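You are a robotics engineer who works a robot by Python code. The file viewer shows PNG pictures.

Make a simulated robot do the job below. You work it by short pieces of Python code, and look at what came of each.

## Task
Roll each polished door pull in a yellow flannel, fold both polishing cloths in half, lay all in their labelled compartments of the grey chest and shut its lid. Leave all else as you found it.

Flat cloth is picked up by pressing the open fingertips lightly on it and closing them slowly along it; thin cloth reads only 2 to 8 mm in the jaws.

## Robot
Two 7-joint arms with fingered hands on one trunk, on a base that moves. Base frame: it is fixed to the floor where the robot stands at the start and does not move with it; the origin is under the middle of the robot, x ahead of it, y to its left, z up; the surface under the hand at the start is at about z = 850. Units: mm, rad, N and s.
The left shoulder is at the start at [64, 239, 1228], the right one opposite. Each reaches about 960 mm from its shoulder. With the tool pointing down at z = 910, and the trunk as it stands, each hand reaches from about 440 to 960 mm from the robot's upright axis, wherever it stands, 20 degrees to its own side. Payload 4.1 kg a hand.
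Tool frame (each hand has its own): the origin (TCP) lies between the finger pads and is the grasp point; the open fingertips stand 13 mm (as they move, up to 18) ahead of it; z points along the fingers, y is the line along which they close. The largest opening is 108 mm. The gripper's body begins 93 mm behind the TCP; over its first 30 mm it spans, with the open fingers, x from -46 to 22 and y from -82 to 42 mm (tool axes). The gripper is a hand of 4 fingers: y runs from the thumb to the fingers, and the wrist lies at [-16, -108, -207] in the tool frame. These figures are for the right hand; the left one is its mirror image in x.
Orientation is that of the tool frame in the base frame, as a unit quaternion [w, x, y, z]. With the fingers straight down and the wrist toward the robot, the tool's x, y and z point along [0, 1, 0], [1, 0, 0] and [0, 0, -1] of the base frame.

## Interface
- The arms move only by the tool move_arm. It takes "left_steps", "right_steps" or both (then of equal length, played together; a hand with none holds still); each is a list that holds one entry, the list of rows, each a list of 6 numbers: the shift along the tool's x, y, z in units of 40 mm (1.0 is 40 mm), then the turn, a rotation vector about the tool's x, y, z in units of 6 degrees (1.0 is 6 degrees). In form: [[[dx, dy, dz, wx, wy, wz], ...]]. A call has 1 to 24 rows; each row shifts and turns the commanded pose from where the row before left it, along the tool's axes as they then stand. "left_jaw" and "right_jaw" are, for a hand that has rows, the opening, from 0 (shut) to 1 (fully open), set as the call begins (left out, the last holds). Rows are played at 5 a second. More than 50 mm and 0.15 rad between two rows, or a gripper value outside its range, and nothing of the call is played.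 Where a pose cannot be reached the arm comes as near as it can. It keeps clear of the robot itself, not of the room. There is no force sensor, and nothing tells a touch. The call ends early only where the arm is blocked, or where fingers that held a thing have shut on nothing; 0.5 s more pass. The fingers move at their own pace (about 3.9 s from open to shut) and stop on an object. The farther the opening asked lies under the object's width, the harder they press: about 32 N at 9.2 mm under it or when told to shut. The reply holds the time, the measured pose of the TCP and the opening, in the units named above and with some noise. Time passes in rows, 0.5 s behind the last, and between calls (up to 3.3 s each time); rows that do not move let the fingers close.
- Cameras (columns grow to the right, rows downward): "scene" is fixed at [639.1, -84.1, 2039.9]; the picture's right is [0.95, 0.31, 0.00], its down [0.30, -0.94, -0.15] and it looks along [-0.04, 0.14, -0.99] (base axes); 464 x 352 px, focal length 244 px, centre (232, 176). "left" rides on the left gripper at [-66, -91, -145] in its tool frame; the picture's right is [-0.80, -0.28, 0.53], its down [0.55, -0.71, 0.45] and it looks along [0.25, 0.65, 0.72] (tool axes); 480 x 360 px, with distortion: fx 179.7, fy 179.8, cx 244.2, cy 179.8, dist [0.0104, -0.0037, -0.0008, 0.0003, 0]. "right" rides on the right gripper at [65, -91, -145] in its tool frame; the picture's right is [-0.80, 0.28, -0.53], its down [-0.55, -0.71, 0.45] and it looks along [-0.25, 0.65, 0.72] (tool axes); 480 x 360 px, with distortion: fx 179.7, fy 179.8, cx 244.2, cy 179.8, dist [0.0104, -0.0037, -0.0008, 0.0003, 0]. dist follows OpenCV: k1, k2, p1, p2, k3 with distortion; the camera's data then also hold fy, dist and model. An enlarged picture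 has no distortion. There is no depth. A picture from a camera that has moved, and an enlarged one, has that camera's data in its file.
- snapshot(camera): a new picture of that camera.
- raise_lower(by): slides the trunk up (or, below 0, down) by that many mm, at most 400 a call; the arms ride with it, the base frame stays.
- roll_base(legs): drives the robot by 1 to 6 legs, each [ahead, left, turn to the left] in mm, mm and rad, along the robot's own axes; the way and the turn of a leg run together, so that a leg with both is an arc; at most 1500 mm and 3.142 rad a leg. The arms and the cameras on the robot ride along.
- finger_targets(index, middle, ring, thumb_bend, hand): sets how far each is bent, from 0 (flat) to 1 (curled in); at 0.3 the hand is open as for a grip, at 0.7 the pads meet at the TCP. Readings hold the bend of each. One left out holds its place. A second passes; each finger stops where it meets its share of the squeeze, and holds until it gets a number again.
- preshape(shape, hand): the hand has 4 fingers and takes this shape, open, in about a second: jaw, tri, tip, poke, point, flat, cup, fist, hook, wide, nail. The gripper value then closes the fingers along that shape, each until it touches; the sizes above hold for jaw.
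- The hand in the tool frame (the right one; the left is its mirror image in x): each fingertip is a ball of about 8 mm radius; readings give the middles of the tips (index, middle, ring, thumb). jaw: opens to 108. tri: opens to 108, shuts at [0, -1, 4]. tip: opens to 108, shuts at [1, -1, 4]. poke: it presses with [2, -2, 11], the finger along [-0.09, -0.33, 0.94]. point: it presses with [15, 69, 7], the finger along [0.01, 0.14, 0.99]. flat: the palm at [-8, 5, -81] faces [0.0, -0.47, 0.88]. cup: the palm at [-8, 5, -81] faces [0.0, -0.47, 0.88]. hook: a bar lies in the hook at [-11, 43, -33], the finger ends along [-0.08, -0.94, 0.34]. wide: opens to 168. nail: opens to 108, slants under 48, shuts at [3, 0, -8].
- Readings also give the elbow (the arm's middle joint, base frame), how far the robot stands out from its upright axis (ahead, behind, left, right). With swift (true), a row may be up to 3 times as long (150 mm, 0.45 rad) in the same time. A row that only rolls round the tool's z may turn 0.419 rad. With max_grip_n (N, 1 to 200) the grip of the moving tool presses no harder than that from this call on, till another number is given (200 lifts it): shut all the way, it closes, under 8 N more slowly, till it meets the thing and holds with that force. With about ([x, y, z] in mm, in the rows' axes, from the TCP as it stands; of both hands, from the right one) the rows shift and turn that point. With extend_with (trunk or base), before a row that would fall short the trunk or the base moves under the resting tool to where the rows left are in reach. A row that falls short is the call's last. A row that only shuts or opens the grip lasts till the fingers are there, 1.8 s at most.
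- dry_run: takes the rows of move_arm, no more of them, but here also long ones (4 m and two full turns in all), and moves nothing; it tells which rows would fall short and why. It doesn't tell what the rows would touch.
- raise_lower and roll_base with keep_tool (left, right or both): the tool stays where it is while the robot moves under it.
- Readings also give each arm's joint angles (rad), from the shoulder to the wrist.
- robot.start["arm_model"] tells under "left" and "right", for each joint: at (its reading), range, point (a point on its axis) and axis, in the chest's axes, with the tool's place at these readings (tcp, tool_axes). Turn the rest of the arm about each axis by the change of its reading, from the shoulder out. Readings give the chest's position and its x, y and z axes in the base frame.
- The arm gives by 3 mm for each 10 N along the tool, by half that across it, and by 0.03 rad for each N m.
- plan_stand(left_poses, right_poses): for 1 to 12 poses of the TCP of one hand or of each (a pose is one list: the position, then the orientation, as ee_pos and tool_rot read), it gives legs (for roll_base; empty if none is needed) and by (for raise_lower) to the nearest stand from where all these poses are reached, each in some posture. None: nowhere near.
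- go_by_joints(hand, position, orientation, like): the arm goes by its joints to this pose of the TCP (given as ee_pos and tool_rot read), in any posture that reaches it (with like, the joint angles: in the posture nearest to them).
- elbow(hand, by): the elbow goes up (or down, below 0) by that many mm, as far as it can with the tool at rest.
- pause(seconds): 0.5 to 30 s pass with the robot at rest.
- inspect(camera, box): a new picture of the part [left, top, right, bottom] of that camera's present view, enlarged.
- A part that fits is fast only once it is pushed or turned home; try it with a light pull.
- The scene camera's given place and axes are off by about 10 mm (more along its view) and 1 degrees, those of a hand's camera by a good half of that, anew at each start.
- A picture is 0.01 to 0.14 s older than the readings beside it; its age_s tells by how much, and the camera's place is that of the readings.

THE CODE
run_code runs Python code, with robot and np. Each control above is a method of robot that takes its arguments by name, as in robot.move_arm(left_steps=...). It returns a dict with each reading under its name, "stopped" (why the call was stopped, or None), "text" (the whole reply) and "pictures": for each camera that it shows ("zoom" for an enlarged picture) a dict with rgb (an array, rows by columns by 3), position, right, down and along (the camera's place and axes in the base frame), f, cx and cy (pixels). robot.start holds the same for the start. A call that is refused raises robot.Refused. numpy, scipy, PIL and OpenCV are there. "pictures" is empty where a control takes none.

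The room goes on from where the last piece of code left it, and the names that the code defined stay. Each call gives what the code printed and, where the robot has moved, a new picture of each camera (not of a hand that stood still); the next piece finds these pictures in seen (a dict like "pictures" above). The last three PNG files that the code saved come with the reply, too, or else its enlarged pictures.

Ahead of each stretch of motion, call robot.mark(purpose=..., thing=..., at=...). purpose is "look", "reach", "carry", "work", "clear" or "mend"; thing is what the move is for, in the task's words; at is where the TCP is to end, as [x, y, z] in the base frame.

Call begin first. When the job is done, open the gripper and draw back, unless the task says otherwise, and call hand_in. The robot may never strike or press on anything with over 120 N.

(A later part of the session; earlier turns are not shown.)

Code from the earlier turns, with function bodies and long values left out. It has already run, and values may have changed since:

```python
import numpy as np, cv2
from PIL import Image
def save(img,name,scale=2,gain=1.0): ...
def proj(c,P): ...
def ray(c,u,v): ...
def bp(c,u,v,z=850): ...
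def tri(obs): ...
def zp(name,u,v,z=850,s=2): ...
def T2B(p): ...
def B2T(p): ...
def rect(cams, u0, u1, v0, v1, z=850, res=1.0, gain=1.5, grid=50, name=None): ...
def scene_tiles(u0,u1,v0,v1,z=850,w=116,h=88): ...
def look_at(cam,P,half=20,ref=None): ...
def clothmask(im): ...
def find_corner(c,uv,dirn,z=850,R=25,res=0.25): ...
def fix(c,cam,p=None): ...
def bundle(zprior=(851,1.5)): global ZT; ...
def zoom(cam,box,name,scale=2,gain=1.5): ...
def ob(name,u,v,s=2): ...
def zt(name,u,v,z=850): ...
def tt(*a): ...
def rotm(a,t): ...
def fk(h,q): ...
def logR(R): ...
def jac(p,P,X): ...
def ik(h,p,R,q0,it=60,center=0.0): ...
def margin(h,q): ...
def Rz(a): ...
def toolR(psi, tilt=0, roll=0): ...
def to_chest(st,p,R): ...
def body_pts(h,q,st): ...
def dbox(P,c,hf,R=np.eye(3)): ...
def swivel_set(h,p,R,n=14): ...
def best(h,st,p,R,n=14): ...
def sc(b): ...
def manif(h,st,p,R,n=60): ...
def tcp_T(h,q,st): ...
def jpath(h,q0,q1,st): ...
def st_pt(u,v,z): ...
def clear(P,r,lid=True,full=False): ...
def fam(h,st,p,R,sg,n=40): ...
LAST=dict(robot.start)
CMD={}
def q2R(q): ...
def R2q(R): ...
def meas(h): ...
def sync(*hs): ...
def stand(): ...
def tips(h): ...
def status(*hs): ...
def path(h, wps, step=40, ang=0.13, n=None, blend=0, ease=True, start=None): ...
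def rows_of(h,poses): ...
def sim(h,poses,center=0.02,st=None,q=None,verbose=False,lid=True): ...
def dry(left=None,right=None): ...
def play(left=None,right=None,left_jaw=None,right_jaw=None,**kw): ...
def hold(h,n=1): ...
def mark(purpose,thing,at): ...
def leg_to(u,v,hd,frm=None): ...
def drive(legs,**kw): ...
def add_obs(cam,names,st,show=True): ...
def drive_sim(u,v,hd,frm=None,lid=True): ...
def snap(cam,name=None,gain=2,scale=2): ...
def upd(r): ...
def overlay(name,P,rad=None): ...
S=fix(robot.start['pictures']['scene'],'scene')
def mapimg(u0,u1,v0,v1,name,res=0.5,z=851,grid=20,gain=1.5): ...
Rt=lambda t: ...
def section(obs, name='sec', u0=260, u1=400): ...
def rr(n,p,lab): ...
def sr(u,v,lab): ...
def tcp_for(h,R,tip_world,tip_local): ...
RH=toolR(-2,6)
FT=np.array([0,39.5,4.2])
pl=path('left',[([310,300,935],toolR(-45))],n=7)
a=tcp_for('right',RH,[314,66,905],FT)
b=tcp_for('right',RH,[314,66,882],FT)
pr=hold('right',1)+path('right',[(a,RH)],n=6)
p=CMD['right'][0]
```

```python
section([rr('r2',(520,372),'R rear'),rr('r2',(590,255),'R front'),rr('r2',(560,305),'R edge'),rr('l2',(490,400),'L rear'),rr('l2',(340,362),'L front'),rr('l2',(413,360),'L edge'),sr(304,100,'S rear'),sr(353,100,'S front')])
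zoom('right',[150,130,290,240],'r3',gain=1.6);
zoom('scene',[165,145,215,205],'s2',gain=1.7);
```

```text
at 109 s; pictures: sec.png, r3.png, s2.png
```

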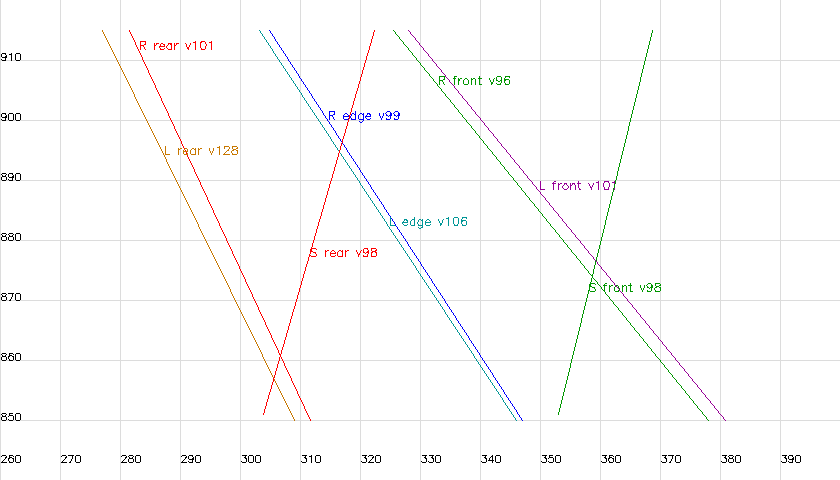

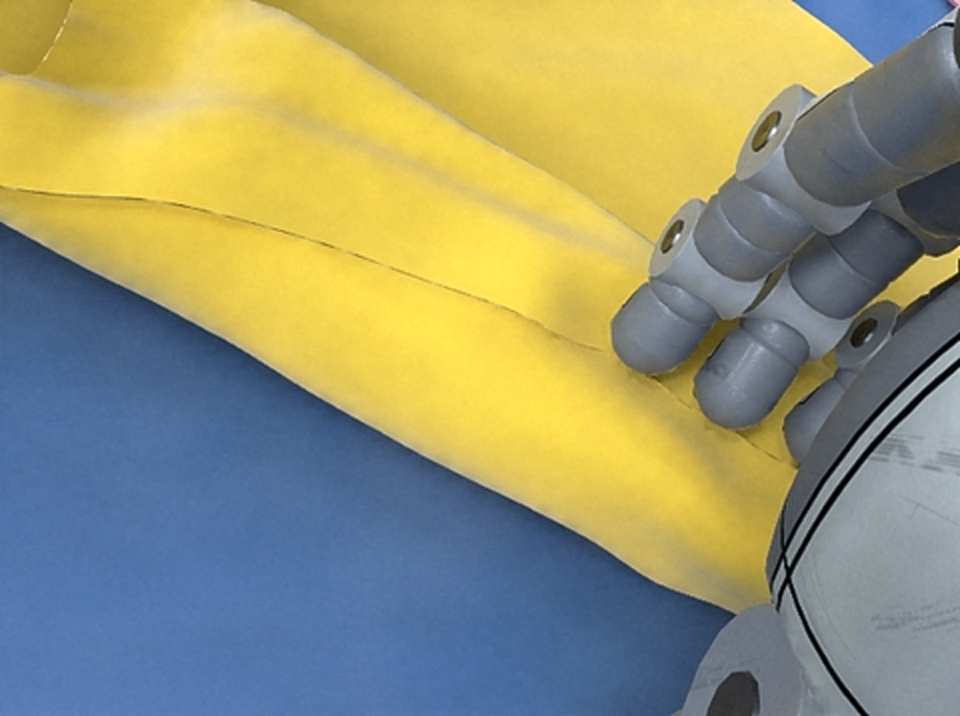

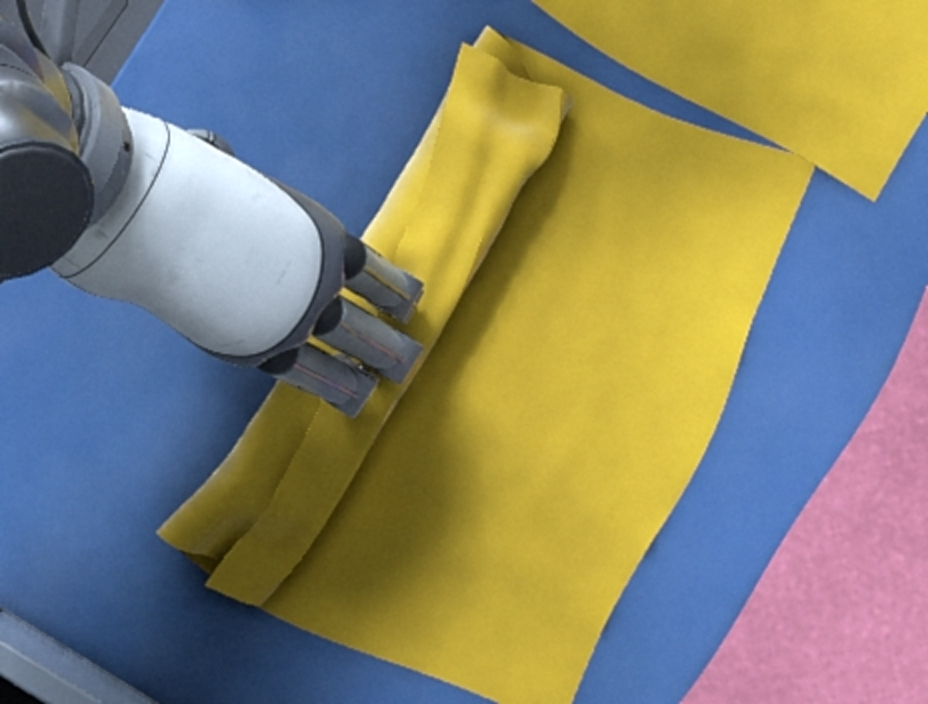

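```python
RG=toolR(-1,-5)
pr=path('right',[(CMD['right'][0]+[2,0,10],RH),([327,66,893],RG)],n=4,blend=0.3)
pr+=path('right',[([327,66,869],RG)],n=3,start=pr[-1])
mark('reach','yellow flannel',[327,66,869])
r=play(right=pr,right_jaw=0.46,max_grip_n=15); status('right'); print(tips('right').round(1))
zoom('left',[240,30,380,190],'l1',gain=1.8)
r=play(right=hold('right'),right_jaw=0.19); status('right'); print(tips('right').round(1))
zoom('left',[240,30,380,190],'l2',gain=1.8); zoom('right',[60,80,340,310],'r2',gain=1.8);
```

```text
t 110.7 stand [-271.4   70.    -2.5 1227.1] stopped: None
right [326.8  65.1 869.7] cmd-meas [ 0.2  0.9 -0.7] [ 0.1 -0.2  0.1] open 50.0 [0.52, 0.52, 0.52, 0.5] q [ 1.2   0.52 -1.27  1.75 -2.59  1.44 -1.67] elbow [ 157. -276. 1132.] clear 138
[[359.1  72.5 868.3]
 [361.   54.2 868.4]
 [359.4  38.  872.2]
 [294.3  63.3 864.6]]
t 112.2 stand [-271.6   69.9   -2.5 1227.2] stopped: None
right [326.9  64.4 869.5] cmd-meas [ 0.1  1.6 -0.5] [ 0.2 -0.3  0.1] open 23.1 [0.62, 0.62, 0.62, 0.61] q [ 1.2   0.52 -1.27  1.75 -2.59  1.44 -1.67] elbow [ 157. -276. 1132.] clear 138
[[346.7  73.1 866.3]
 [346.2  54.6 867.6]
 [344.3  37.3 869.9]
 [306.3  63.7 865. ]]
at 113 s; pictures: scene, right, l1.png, l2.png, r2.png
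```

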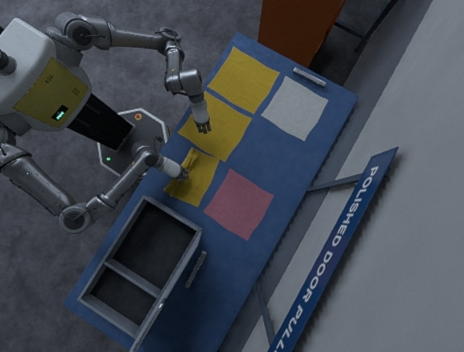

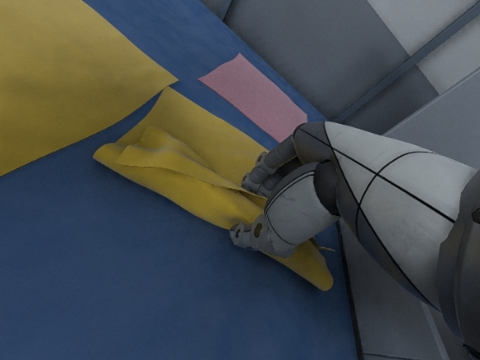

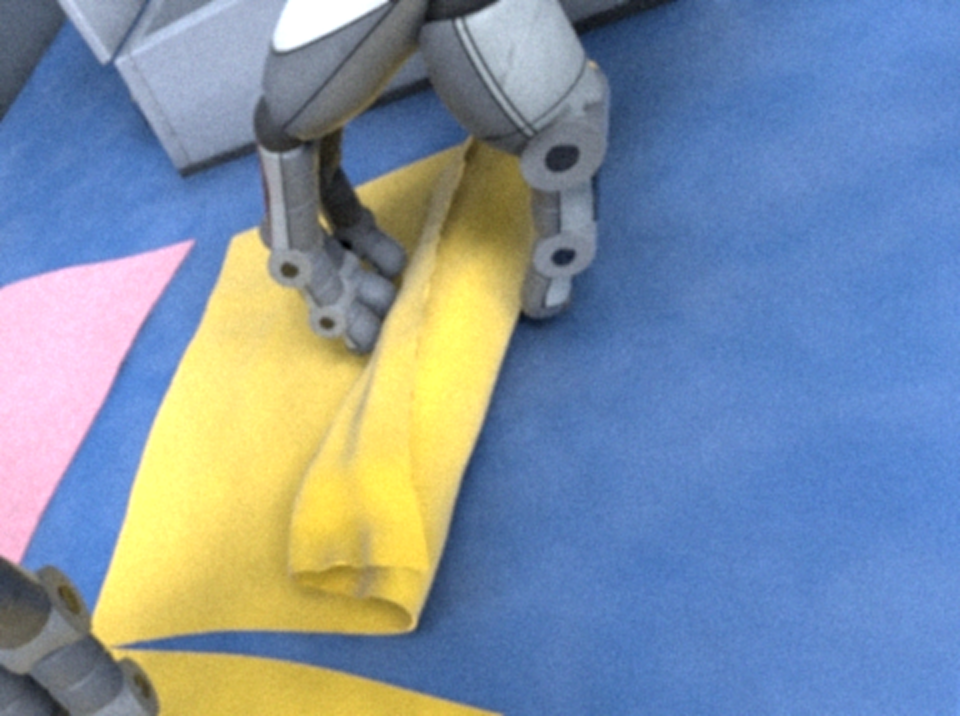

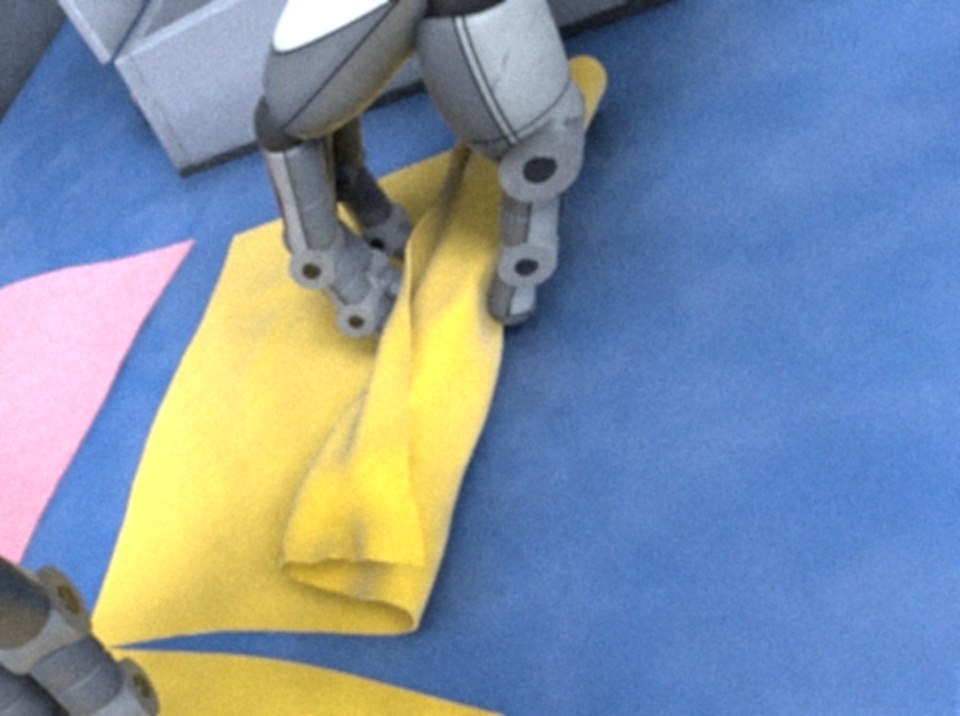

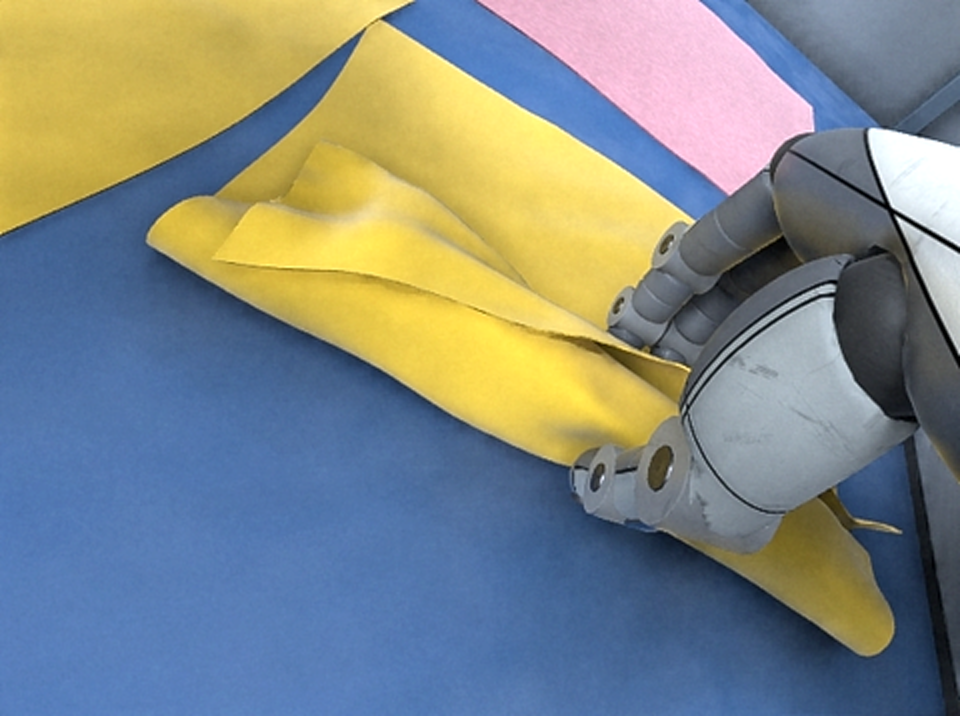

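```python
def turn_about(pose,piv,axis,angs,lifts):
    p0,R0=pose; out=[]
    for a,l in zip(angs,lifts):
        Q=rotm(axis,np.radians(a)); out.append((piv+Q@(p0-piv)+[0,0,l],Q@R0))
    return out
axis=Rz(np.radians(-1))@np.array([0,1.,0])
piv=np.array([336.5,66,853.])
angs=np.linspace(8,48,6); lifts=[0.5,1,1.5,2.5,4,5.5]
pr=turn_about(CMD['right'],piv,axis,angs,lifts)
FL=np.array(LAST['right_fingertips'])
for p,R in pr: print((FL@R.T+p)[[1,3]].round(1).tolist())
sim('right',pr,center=0); dry(right=pr)
mark('work','yellow flannel',pr[-1][0])
r=play(right=pr,right_jaw=0.16); status('right'); print(tips('right').round(1))
zoom('left',[220,30,360,190],'l2',gain=1.8); snap('right',gain=1.8); mapimg(200,520,-120,260,'m');
```

```text
[[348.2, 56.2, 866.2], [308.3, 65.2, 869.0]]
[[349.9, 56.2, 864.9], [310.7, 65.2, 873.2]]
[[351.3, 56.2, 863.4], [313.6, 65.1, 877.1]]
[[352.4, 56.2, 862.2], [317.0, 65.1, 881.1]]
[[353.1, 56.1, 861.4], [320.8, 65.0, 885.1]]
[[353.6, 56.1, 860.5], [324.8, 64.9, 888.5]]
right sim rows 6 err 0.0 min clear 129.0 min margin 0.44 q end [ 1.26  0.3  -1.12  0.84 -1.81  1.56 -2.43]
every row is in reach
right fingertips at the last pose, as now bent (base frame): [[360.0, -9.0, 860.0], [356.0, -26.0, 861.0], [354.0, -43.0, 864.0], [330.0, -10.0, 889.0]]
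t 117.9 stand [-271.2   69.7   -2.5 1227.7] stopped: None
right [342.6  64.5 877.5] cmd-meas [-0.6  1.2 -1.2] [ 0.2 -0.   0. ] open 21.2 [0.62, 0.61, 0.63, 0.61] q [ 1.26  0.31 -1.1   0.87 -1.83  1.57 -2.42] elbow [ 173. -193. 1137.] clear 130
[[354.   72.6 861. ]
 [353.4  55.2 860.4]
 [354.5  37.7 865.8]
 [325.4  63.8 889.7]]
at 119 s; pictures: scene, right, l2.png, right.png, m.png
```

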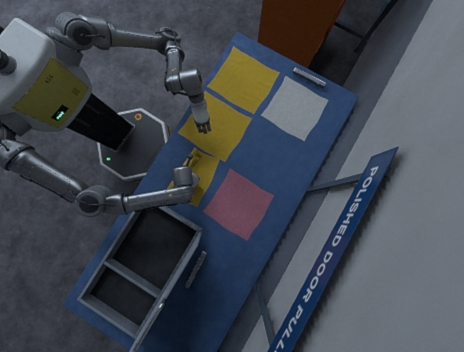

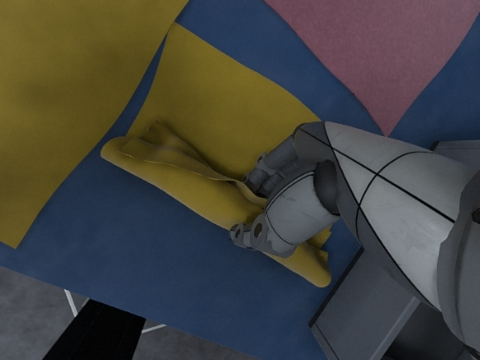

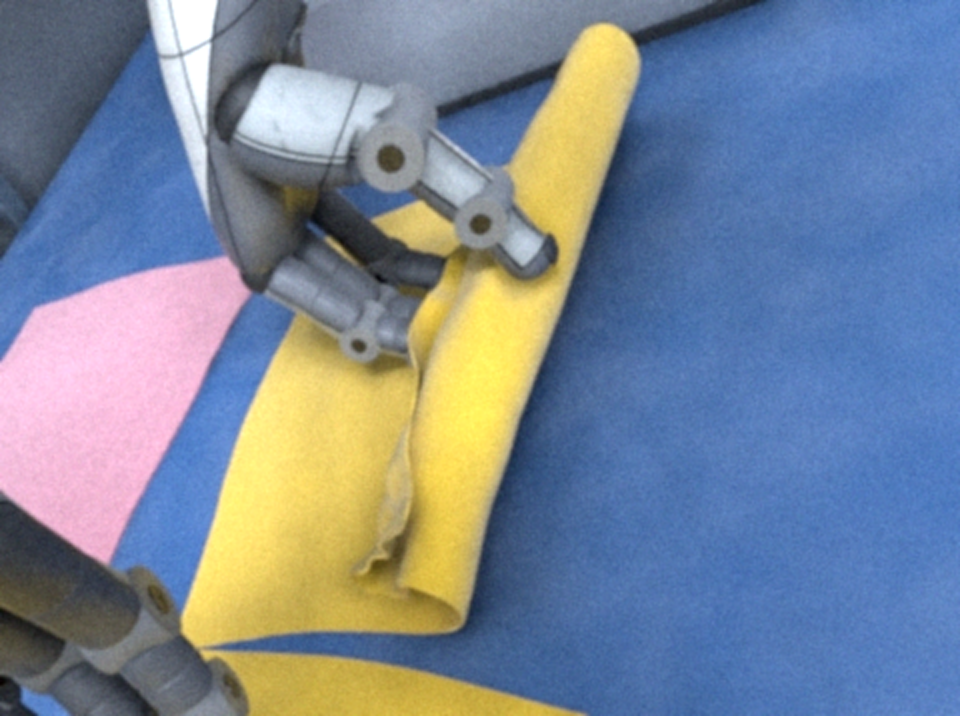

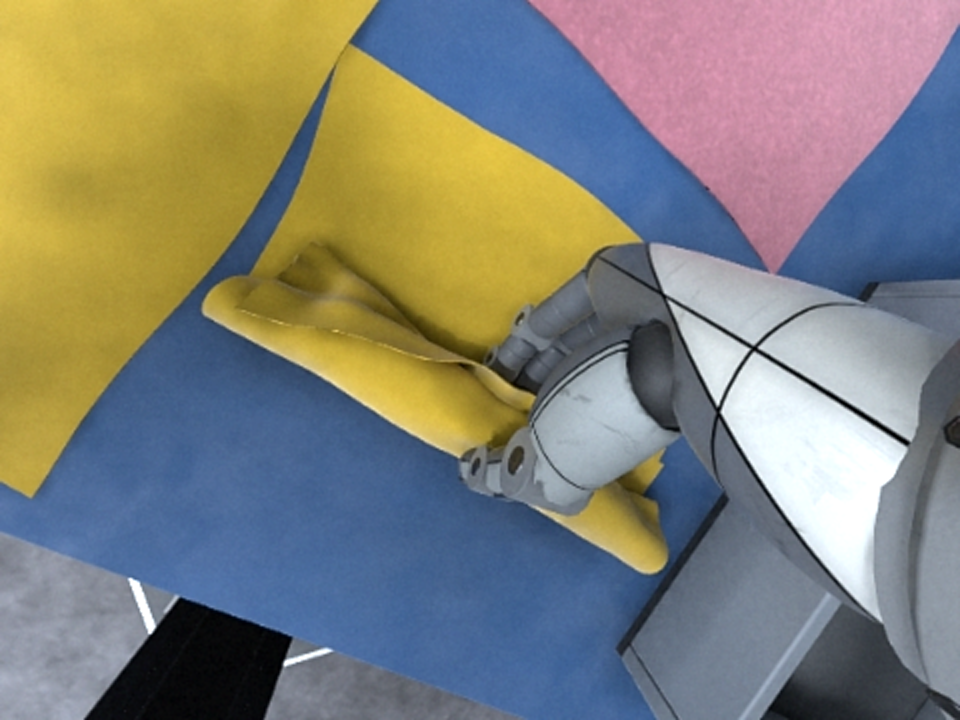

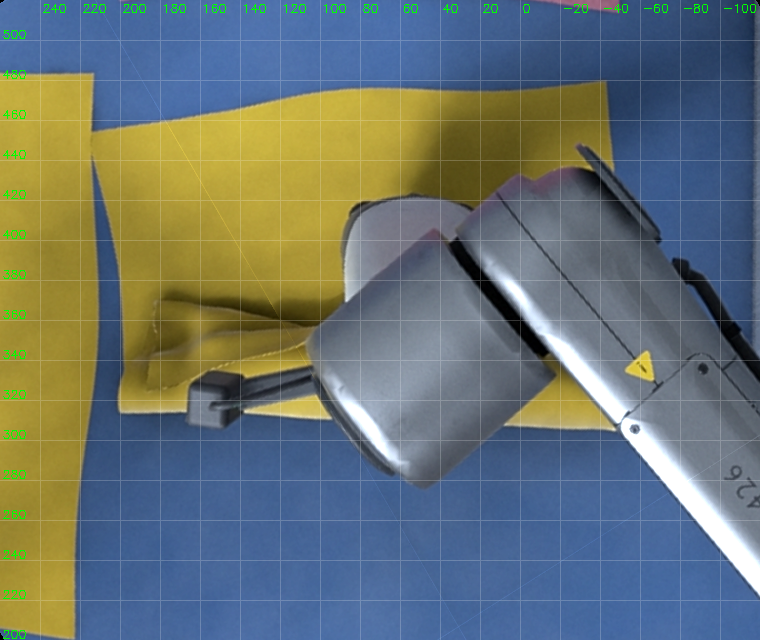

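```python
def jaw_tips(o):  # right hand, tool frame: finger mid, thumb
    return np.array([0,o/2+8.5,4.2]),np.array([-1.5,-(o/2+9),2.6])
def pose_from_tips(thumb_w,zf,o,psi):
    f,t=jaw_tips(o); d=f-t; L=np.hypot(d[1],d[2]); a0=np.degrees(np.arctan2(d[2],d[1]))
    tilt=np.degrees(np.arcsin((thumb_w[2]-zf)/L))-a0; R=toolR(psi,tilt)
    return np.asarray(thumb_w,float)-R@t,R
tw=tips('right')[3]-(meas('right')[0]-CMD['right'][0])
pr=[]
for k in range(1,8):
    o=min(21+5.4*k,58); pr.append(pose_from_tips([tw[0]+3.8*k,tw[1],tw[2]-min(k,3)*2.2],860.5+1.2*k,o,-1))
    print(pr[-1][0].round(1),np.degrees(np.linalg.norm(logR(pr[-1][1].T@toolR(-1)))).round(1))
sim('right',pr,center=0); dry(right=pr)
r=play(right=pr,right_jaw=0.54); status('right'); print(tips('right').round(1))
zoom('left',[220,30,360,190],'l2',gain=1.8); snap('right',gain=1.8); mapimg(200,520,-120,260,'m');
```

```text
[348.9  66.1 876.7] 31.9
[356.3  66.1 876.5] 23.6
[363.4  66.  876.2] 17.3
[370.   65.9 876.8] 14.5
[376.7  65.9 877.5] 12.2
[383.2  65.9 878.1] 10.2
[389.4  65.8 878.7] 8.7
right sim rows 7 err 0.001 min clear 147.0 min margin 0.54 q end [ 1.26  0.45 -1.21  1.32 -2.25  1.29 -2.01]
every row is in reach
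right fingertips at the last pose, as now bent (base frame): [[413.0, -21.0, 872.0], [408.0, -38.0, 871.0], [403.0, -54.0, 876.0], [373.0, -20.0, 879.0]]
Traceback (most recent call last):
  File "code64", line 14, in <module>
    r=play(right=pr,right_jaw=0.54); status('right'); print(tips('right').round(1))
  File "code21", line 63, in play
    r=upd(robot.move_arm(**args))
          ~~~~~~~~~~~~~~^^^^^^^^
Refused: row 1 steps farther than a row can; nothing moved
at 122 s; pictures: scene
```

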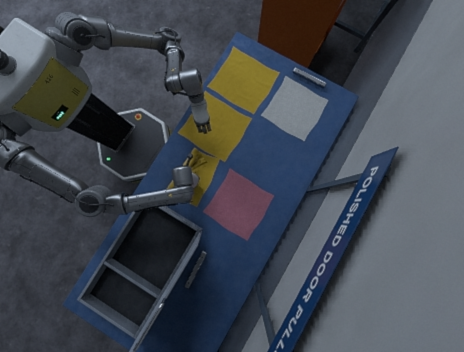

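```python
pr=[]
for k in range(1,8):
    o=min(21+5.4*k,58); pr.append(pose_from_tips([tw[0]+3.8*k,tw[1],tw[2]-[0.3,2,4,5.5,6.5,7,7][k-1]],859.5+1.2*k,o,-1))
print(np.round(rows_of('right',pr),2))
r=play(right=pr,right_jaw=0.54); status('right'); print(tips('right').round(1))
zoom('left',[220,30,360,190],'l2',gain=1.8); snap('right',gain=1.8); mapimg(200,520,-120,260,'m');
```

```text
[[ 0.01  0.1  -0.12 -1.06 -0.   -0.  ]
 [ 0.    0.15 -0.11 -1.43  0.    0.  ]
 [ 0.    0.16 -0.08 -1.12  0.   -0.  ]
 [ 0.    0.16 -0.06 -0.79 -0.    0.  ]
 [ 0.    0.16 -0.05 -0.57  0.   -0.  ]
 [ 0.    0.16 -0.05 -0.41  0.   -0.  ]
 [ 0.    0.15 -0.04 -0.27  0.    0.  ]]
t 127.7 stand [-271.2   70.    -2.5 1228. ] stopped: None
right [390.4  64.3 879.8] cmd-meas [-1.   1.5 -1.8] [ 0.3 -0.3  0. ] open 57.1 [0.49, 0.49, 0.49, 0.49] q [ 1.26  0.46 -1.19  1.33 -2.25  1.31 -2.03] elbow [ 169. -248. 1151.] clear 161
[[425.4  71.5 869.9]
 [425.6  52.9 869.3]
 [426.5  37.  873.6]
 [352.7  60.2 883.6]]
at 128 s; pictures: scene, right, l2.png, right.png, m.png
```

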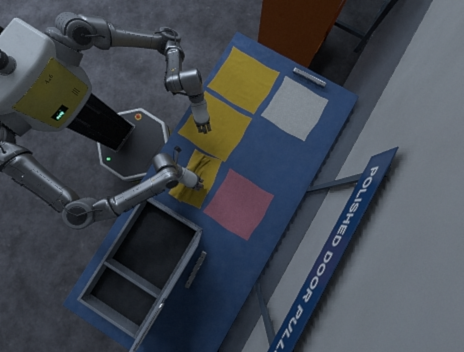

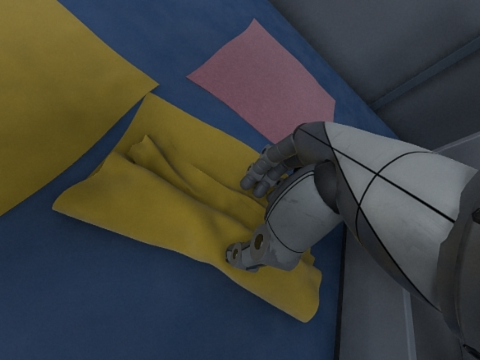

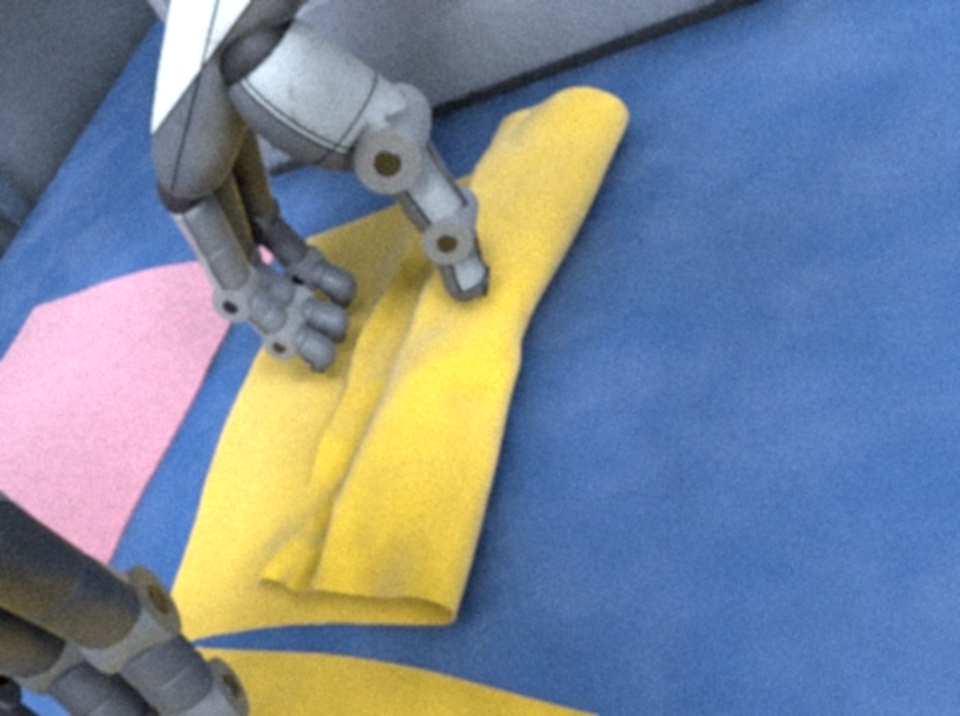

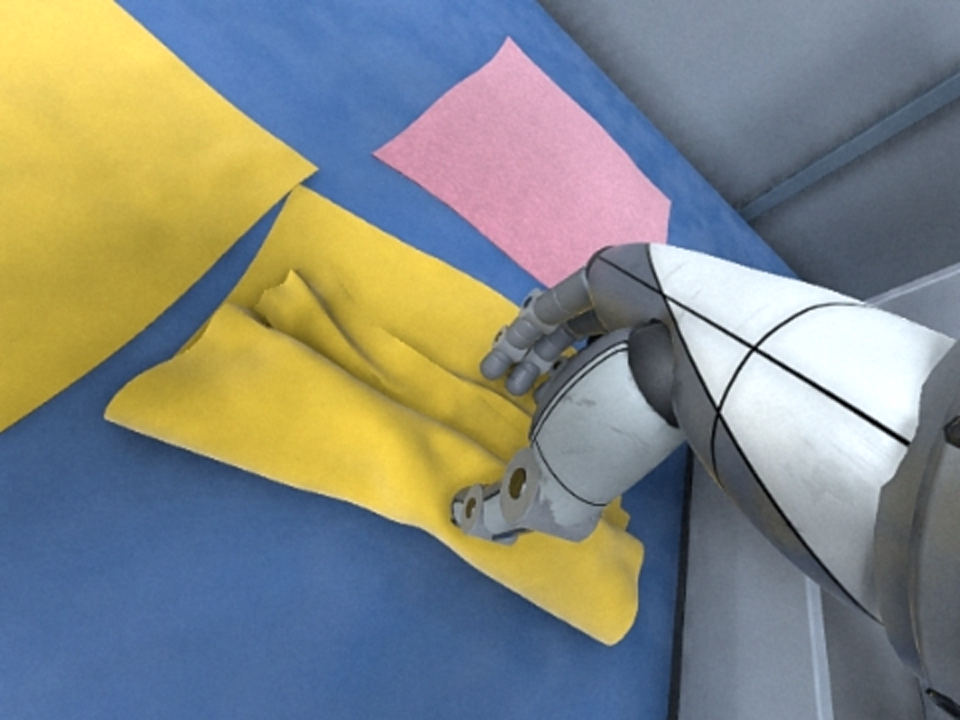

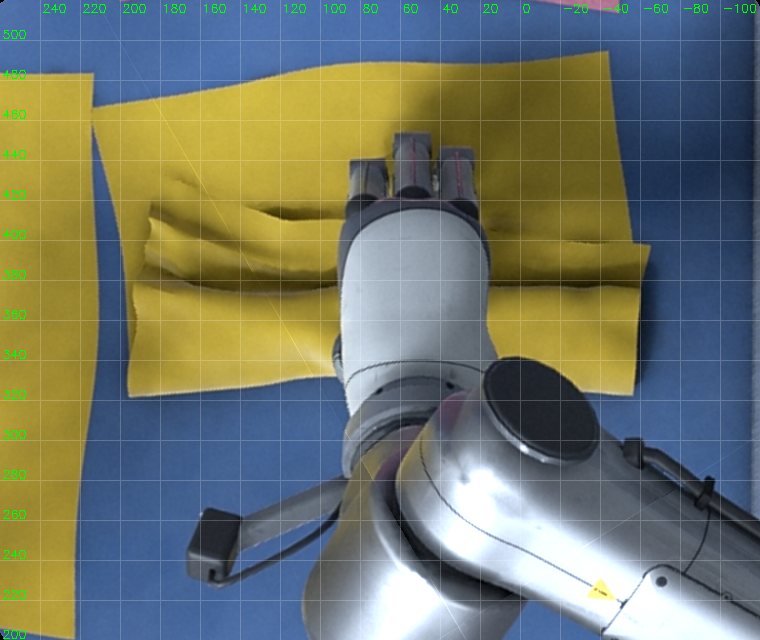

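```python
RG=toolR(0,-2)
mark('reach','yellow flannel',[355,64,874])
r=play(right=path('right',[(CMD['right'][0]+[-3,0,16],None),([356,64,905],RG)],n=4,blend=0.3),right_jaw=0.5)
r=drive([leg_to(-145,69,-1)],keep_tool='right'); status()
zoom('left',[220,0,420,190],'l2',gain=1.8); snap('right',gain=1.8); mapimg(200,520,-120,260,'m');
```

```text
t 133.0 stand [-1.4000e+02  7.1500e+01 -1.2000e+00  1.2273e+03] stopped: None
left [435.8 315.4 935.6] cmd-meas [0. 0. 0.] [0. 0. 0.] open 33.0 [0.58, 0.58, 0.58, 0.58] q [ 0.39  0.79 -0.27  2.17  0.99 -1.45  0.07] elbow [103. 559. 989.] clear 84
right [356.8  60.3 906. ] cmd-meas [0. 0. 0.] [0. 0. 0.] open 54.0 [0.5, 0.5, 0.5, 0.5] q [ 1.22  0.58 -1.26  2.08 -2.5   1.67 -1.51] elbow [ 295. -283. 1148.] clear 141
at 133 s; pictures: scene, right, left, l2.png, right.png, m.png
```

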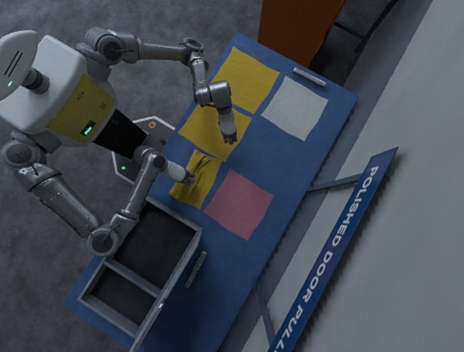

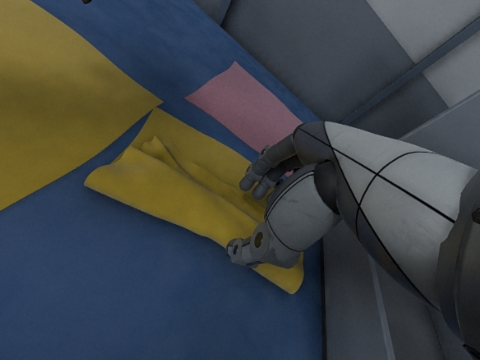

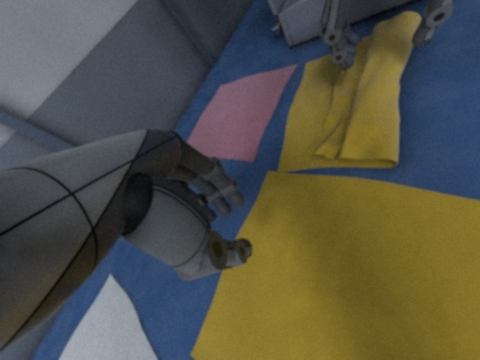

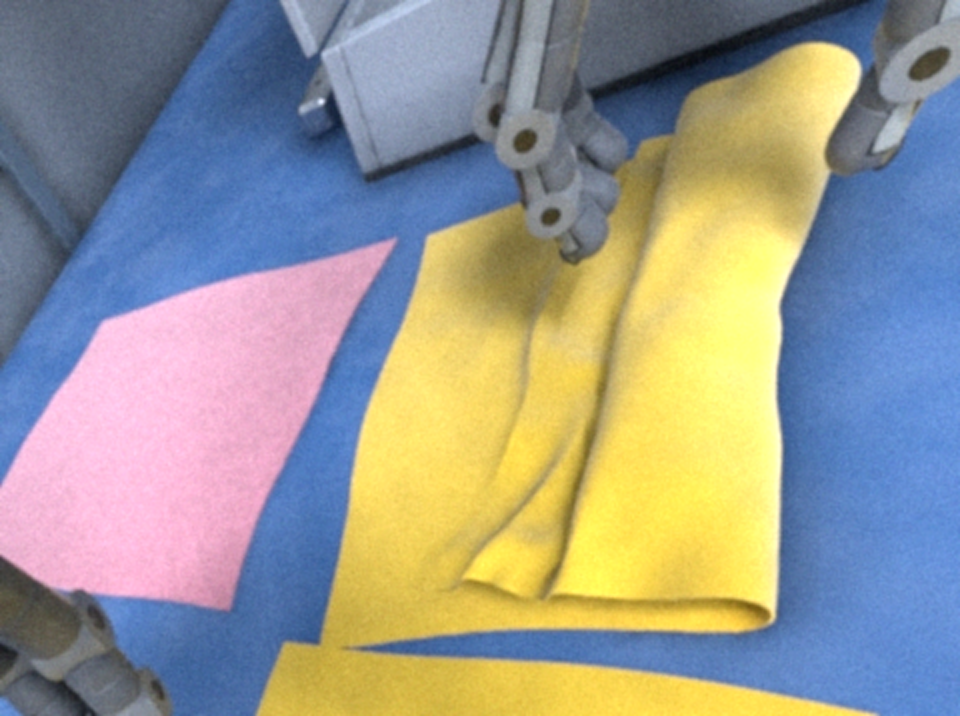

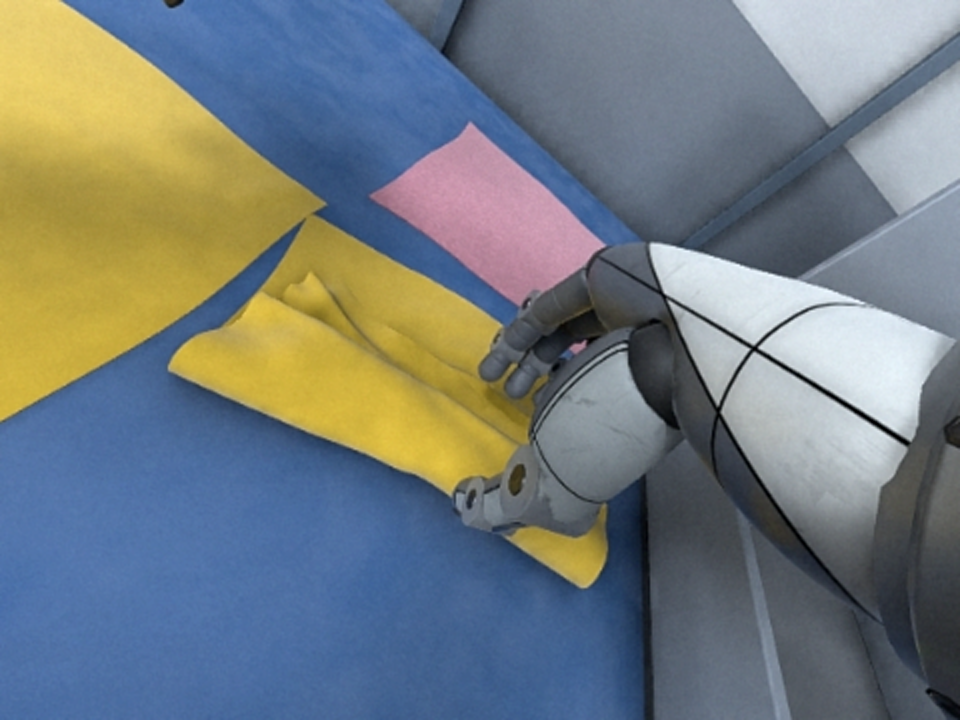

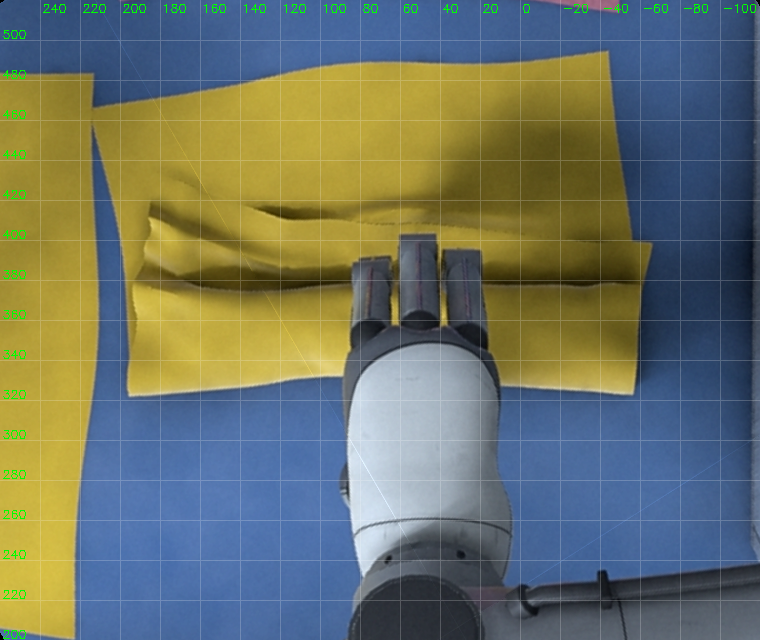

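```python
r=play(right=path('right',[([357,65,873],RG)],n=3))
r=play(right=hold('right'),right_jaw=0.17); status('right'); print(tips('right').round(1))
zoom('left',[260,0,440,190],'l2',gain=1.8); snap('right',gain=1.8); mapimg(260,520,-120,260,'m');
```

```text
t 135.7 stand [-1.3950e+02  7.1500e+01 -1.2000e+00  1.2273e+03] stopped: None
right [357.4  65.1 873.1] cmd-meas [-0.4 -0.1 -0.1] [ 0.  -0.1  0.1] open 21.6 [0.63, 0.64, 0.63, 0.6] q [ 1.18  0.56 -1.32  2.04 -2.57  1.63 -1.49] elbow [ 292. -279. 1129.] clear 123
[[374.8  74.  869.5]
 [374.1  56.7 869.5]
 [372.6  37.1 872.8]
 [335.7  64.  869. ]]
at 137 s; pictures: scene, right, l2.png, right.png, m.png
```

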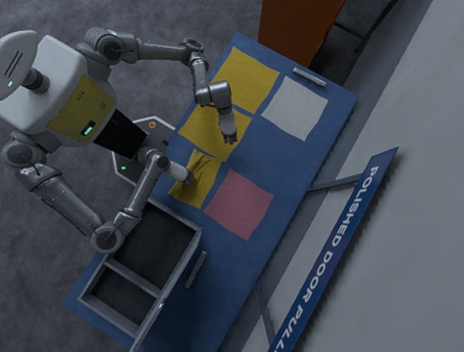

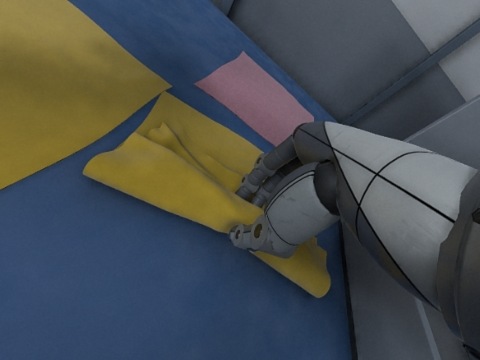

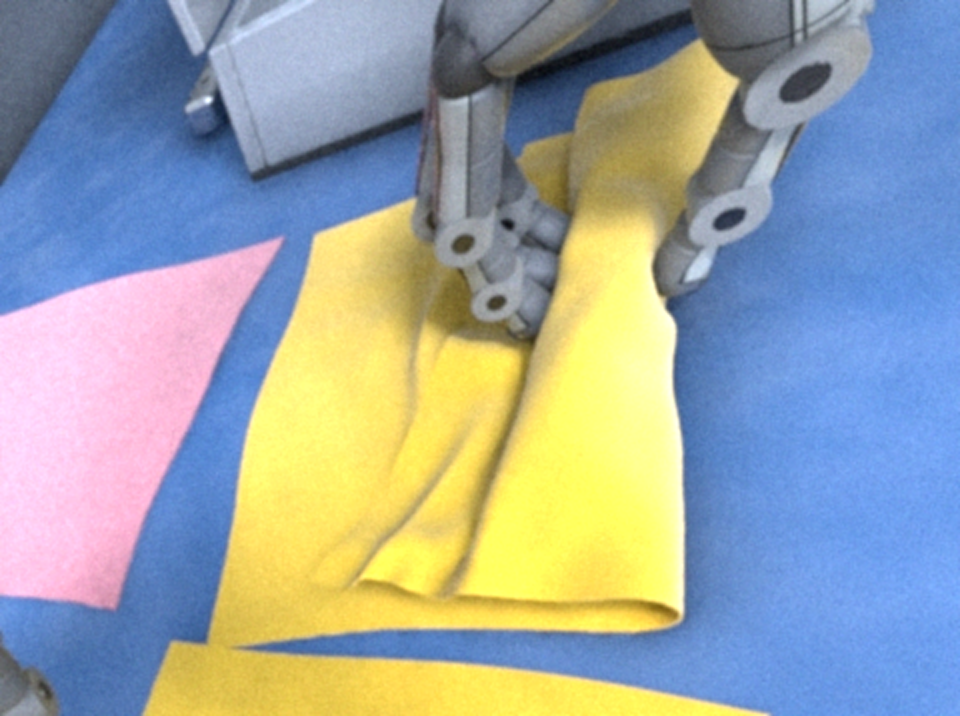

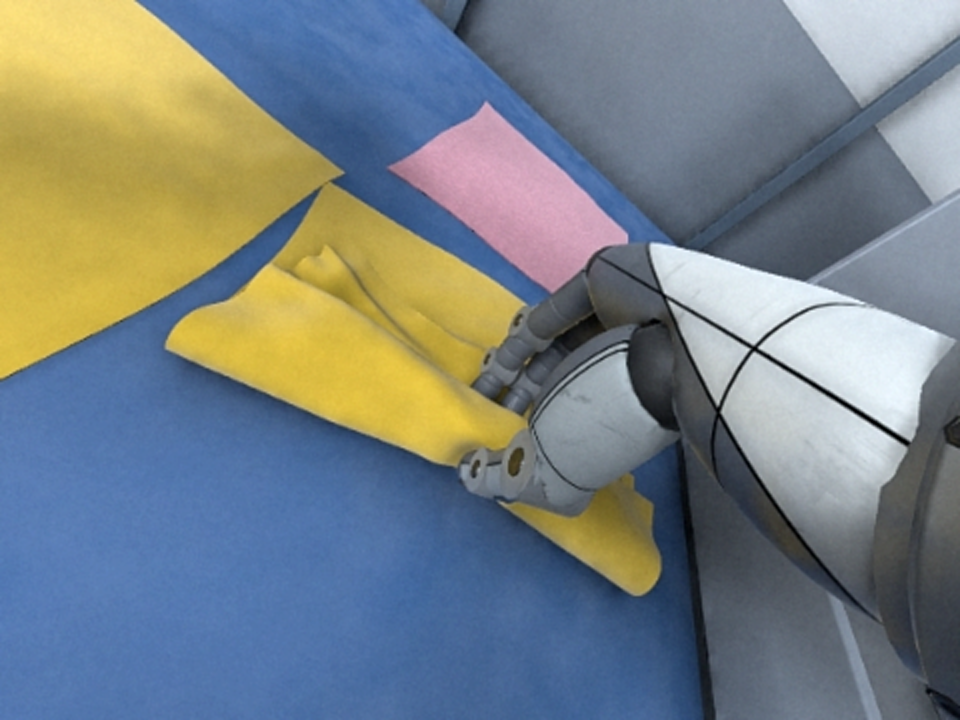

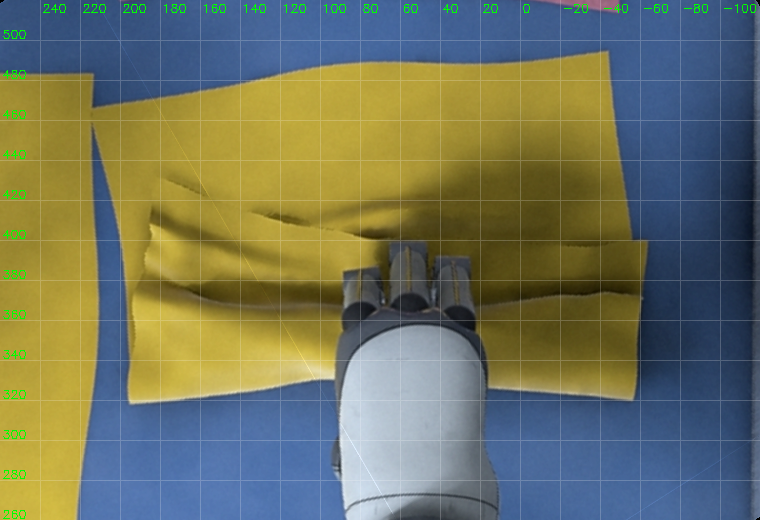

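```python
def flip(h='right',z0=852.5,ang=42,psi=0,push=24,lift=1.5,look=None):
    T=tips(h); off=meas(h)[0]-CMD[h][0]
    f=(T[0]+T[1])/2; c=(f+T[3])/2
    ax=Rz(np.radians(psi))@np.array([0,1.,0]); fw=Rz(np.radians(psi))@np.array([1.,0,0])
    piv=np.array([c[0],c[1],z0])+fw*11.3
    n=5; ps=turn_about(CMD[h],piv,ax,np.linspace(ang/n,ang,n),np.linspace(0.3,lift,n))
    play(**{h:ps}); T=tips(h); off=meas(h)[0]-CMD[h][0]; o0=LAST[h+'_opening']
    print('turned',o0,T[[1,3]].round(1).tolist(),off.round(1))
    if look: look()
    tw=T[3]-off; zf=(T[0][2]+T[1][2])/2-off[2]; ps=[]
    adv=np.array([0,0.5,3,8,13,18,22,24])*push/24; dz=np.array([0,-0.5,-1.5,-3,-4,-5,-5.5,-5.5])
    for k in range(8):
        o=min(o0+5.2*(k+1),60); p,R=pose_from_tips(tw+fw*adv[k]+[0,0,dz[k]],zf+0.8+1.0*k,o,psi)
        if h=='left': p=p-R@np.array([3.0,0,0])
        ps.append((p,R))
    assert np.abs(np.array(rows_of(h,ps))[:,3:]).max()<1.43, np.round(rows_of(h,ps),2)
    play(**{h:ps,h+'_jaw':0.56}); T=tips(h); print('pushed',T[[1,3]].round(1).tolist(),(meas(h)[0]-CMD[h][0]).round(1))
mark('work','yellow flannel',[420,65,880])
flip(look=lambda: zoom('left',[240,0,420,190],'l1',gain=1.8)); status('right')
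zoom('left',[240,0,420,190],'l2',gain=1.8); mapimg(260,540,-120,260,'m');
```

```text
turned 18.1 [[383.0, 55.9, 862.4], [353.9, 63.7, 886.4]] [ 0.6  0.5 -0.2]
pushed [[452.7, 55.6, 872.5], [375.0, 61.2, 883.8]] [0.3 0.5 2. ]
t 140.6 stand [-1.3980e+02  7.1500e+01 -1.2000e+00  1.2271e+03] stopped: None
right [416.5  65.2 880.7] cmd-meas [-0.3 -0.5 -2. ] [ 0.  -0.4 -0. ] open 63.0 [0.48, 0.48, 0.48, 0.45] q [ 1.21  0.57 -1.24  1.76 -2.33  1.46 -1.74] elbow [ 296. -281. 1146.] clear 139
at 141 s; pictures: scene, right, l1.png, l2.png, m.png
```

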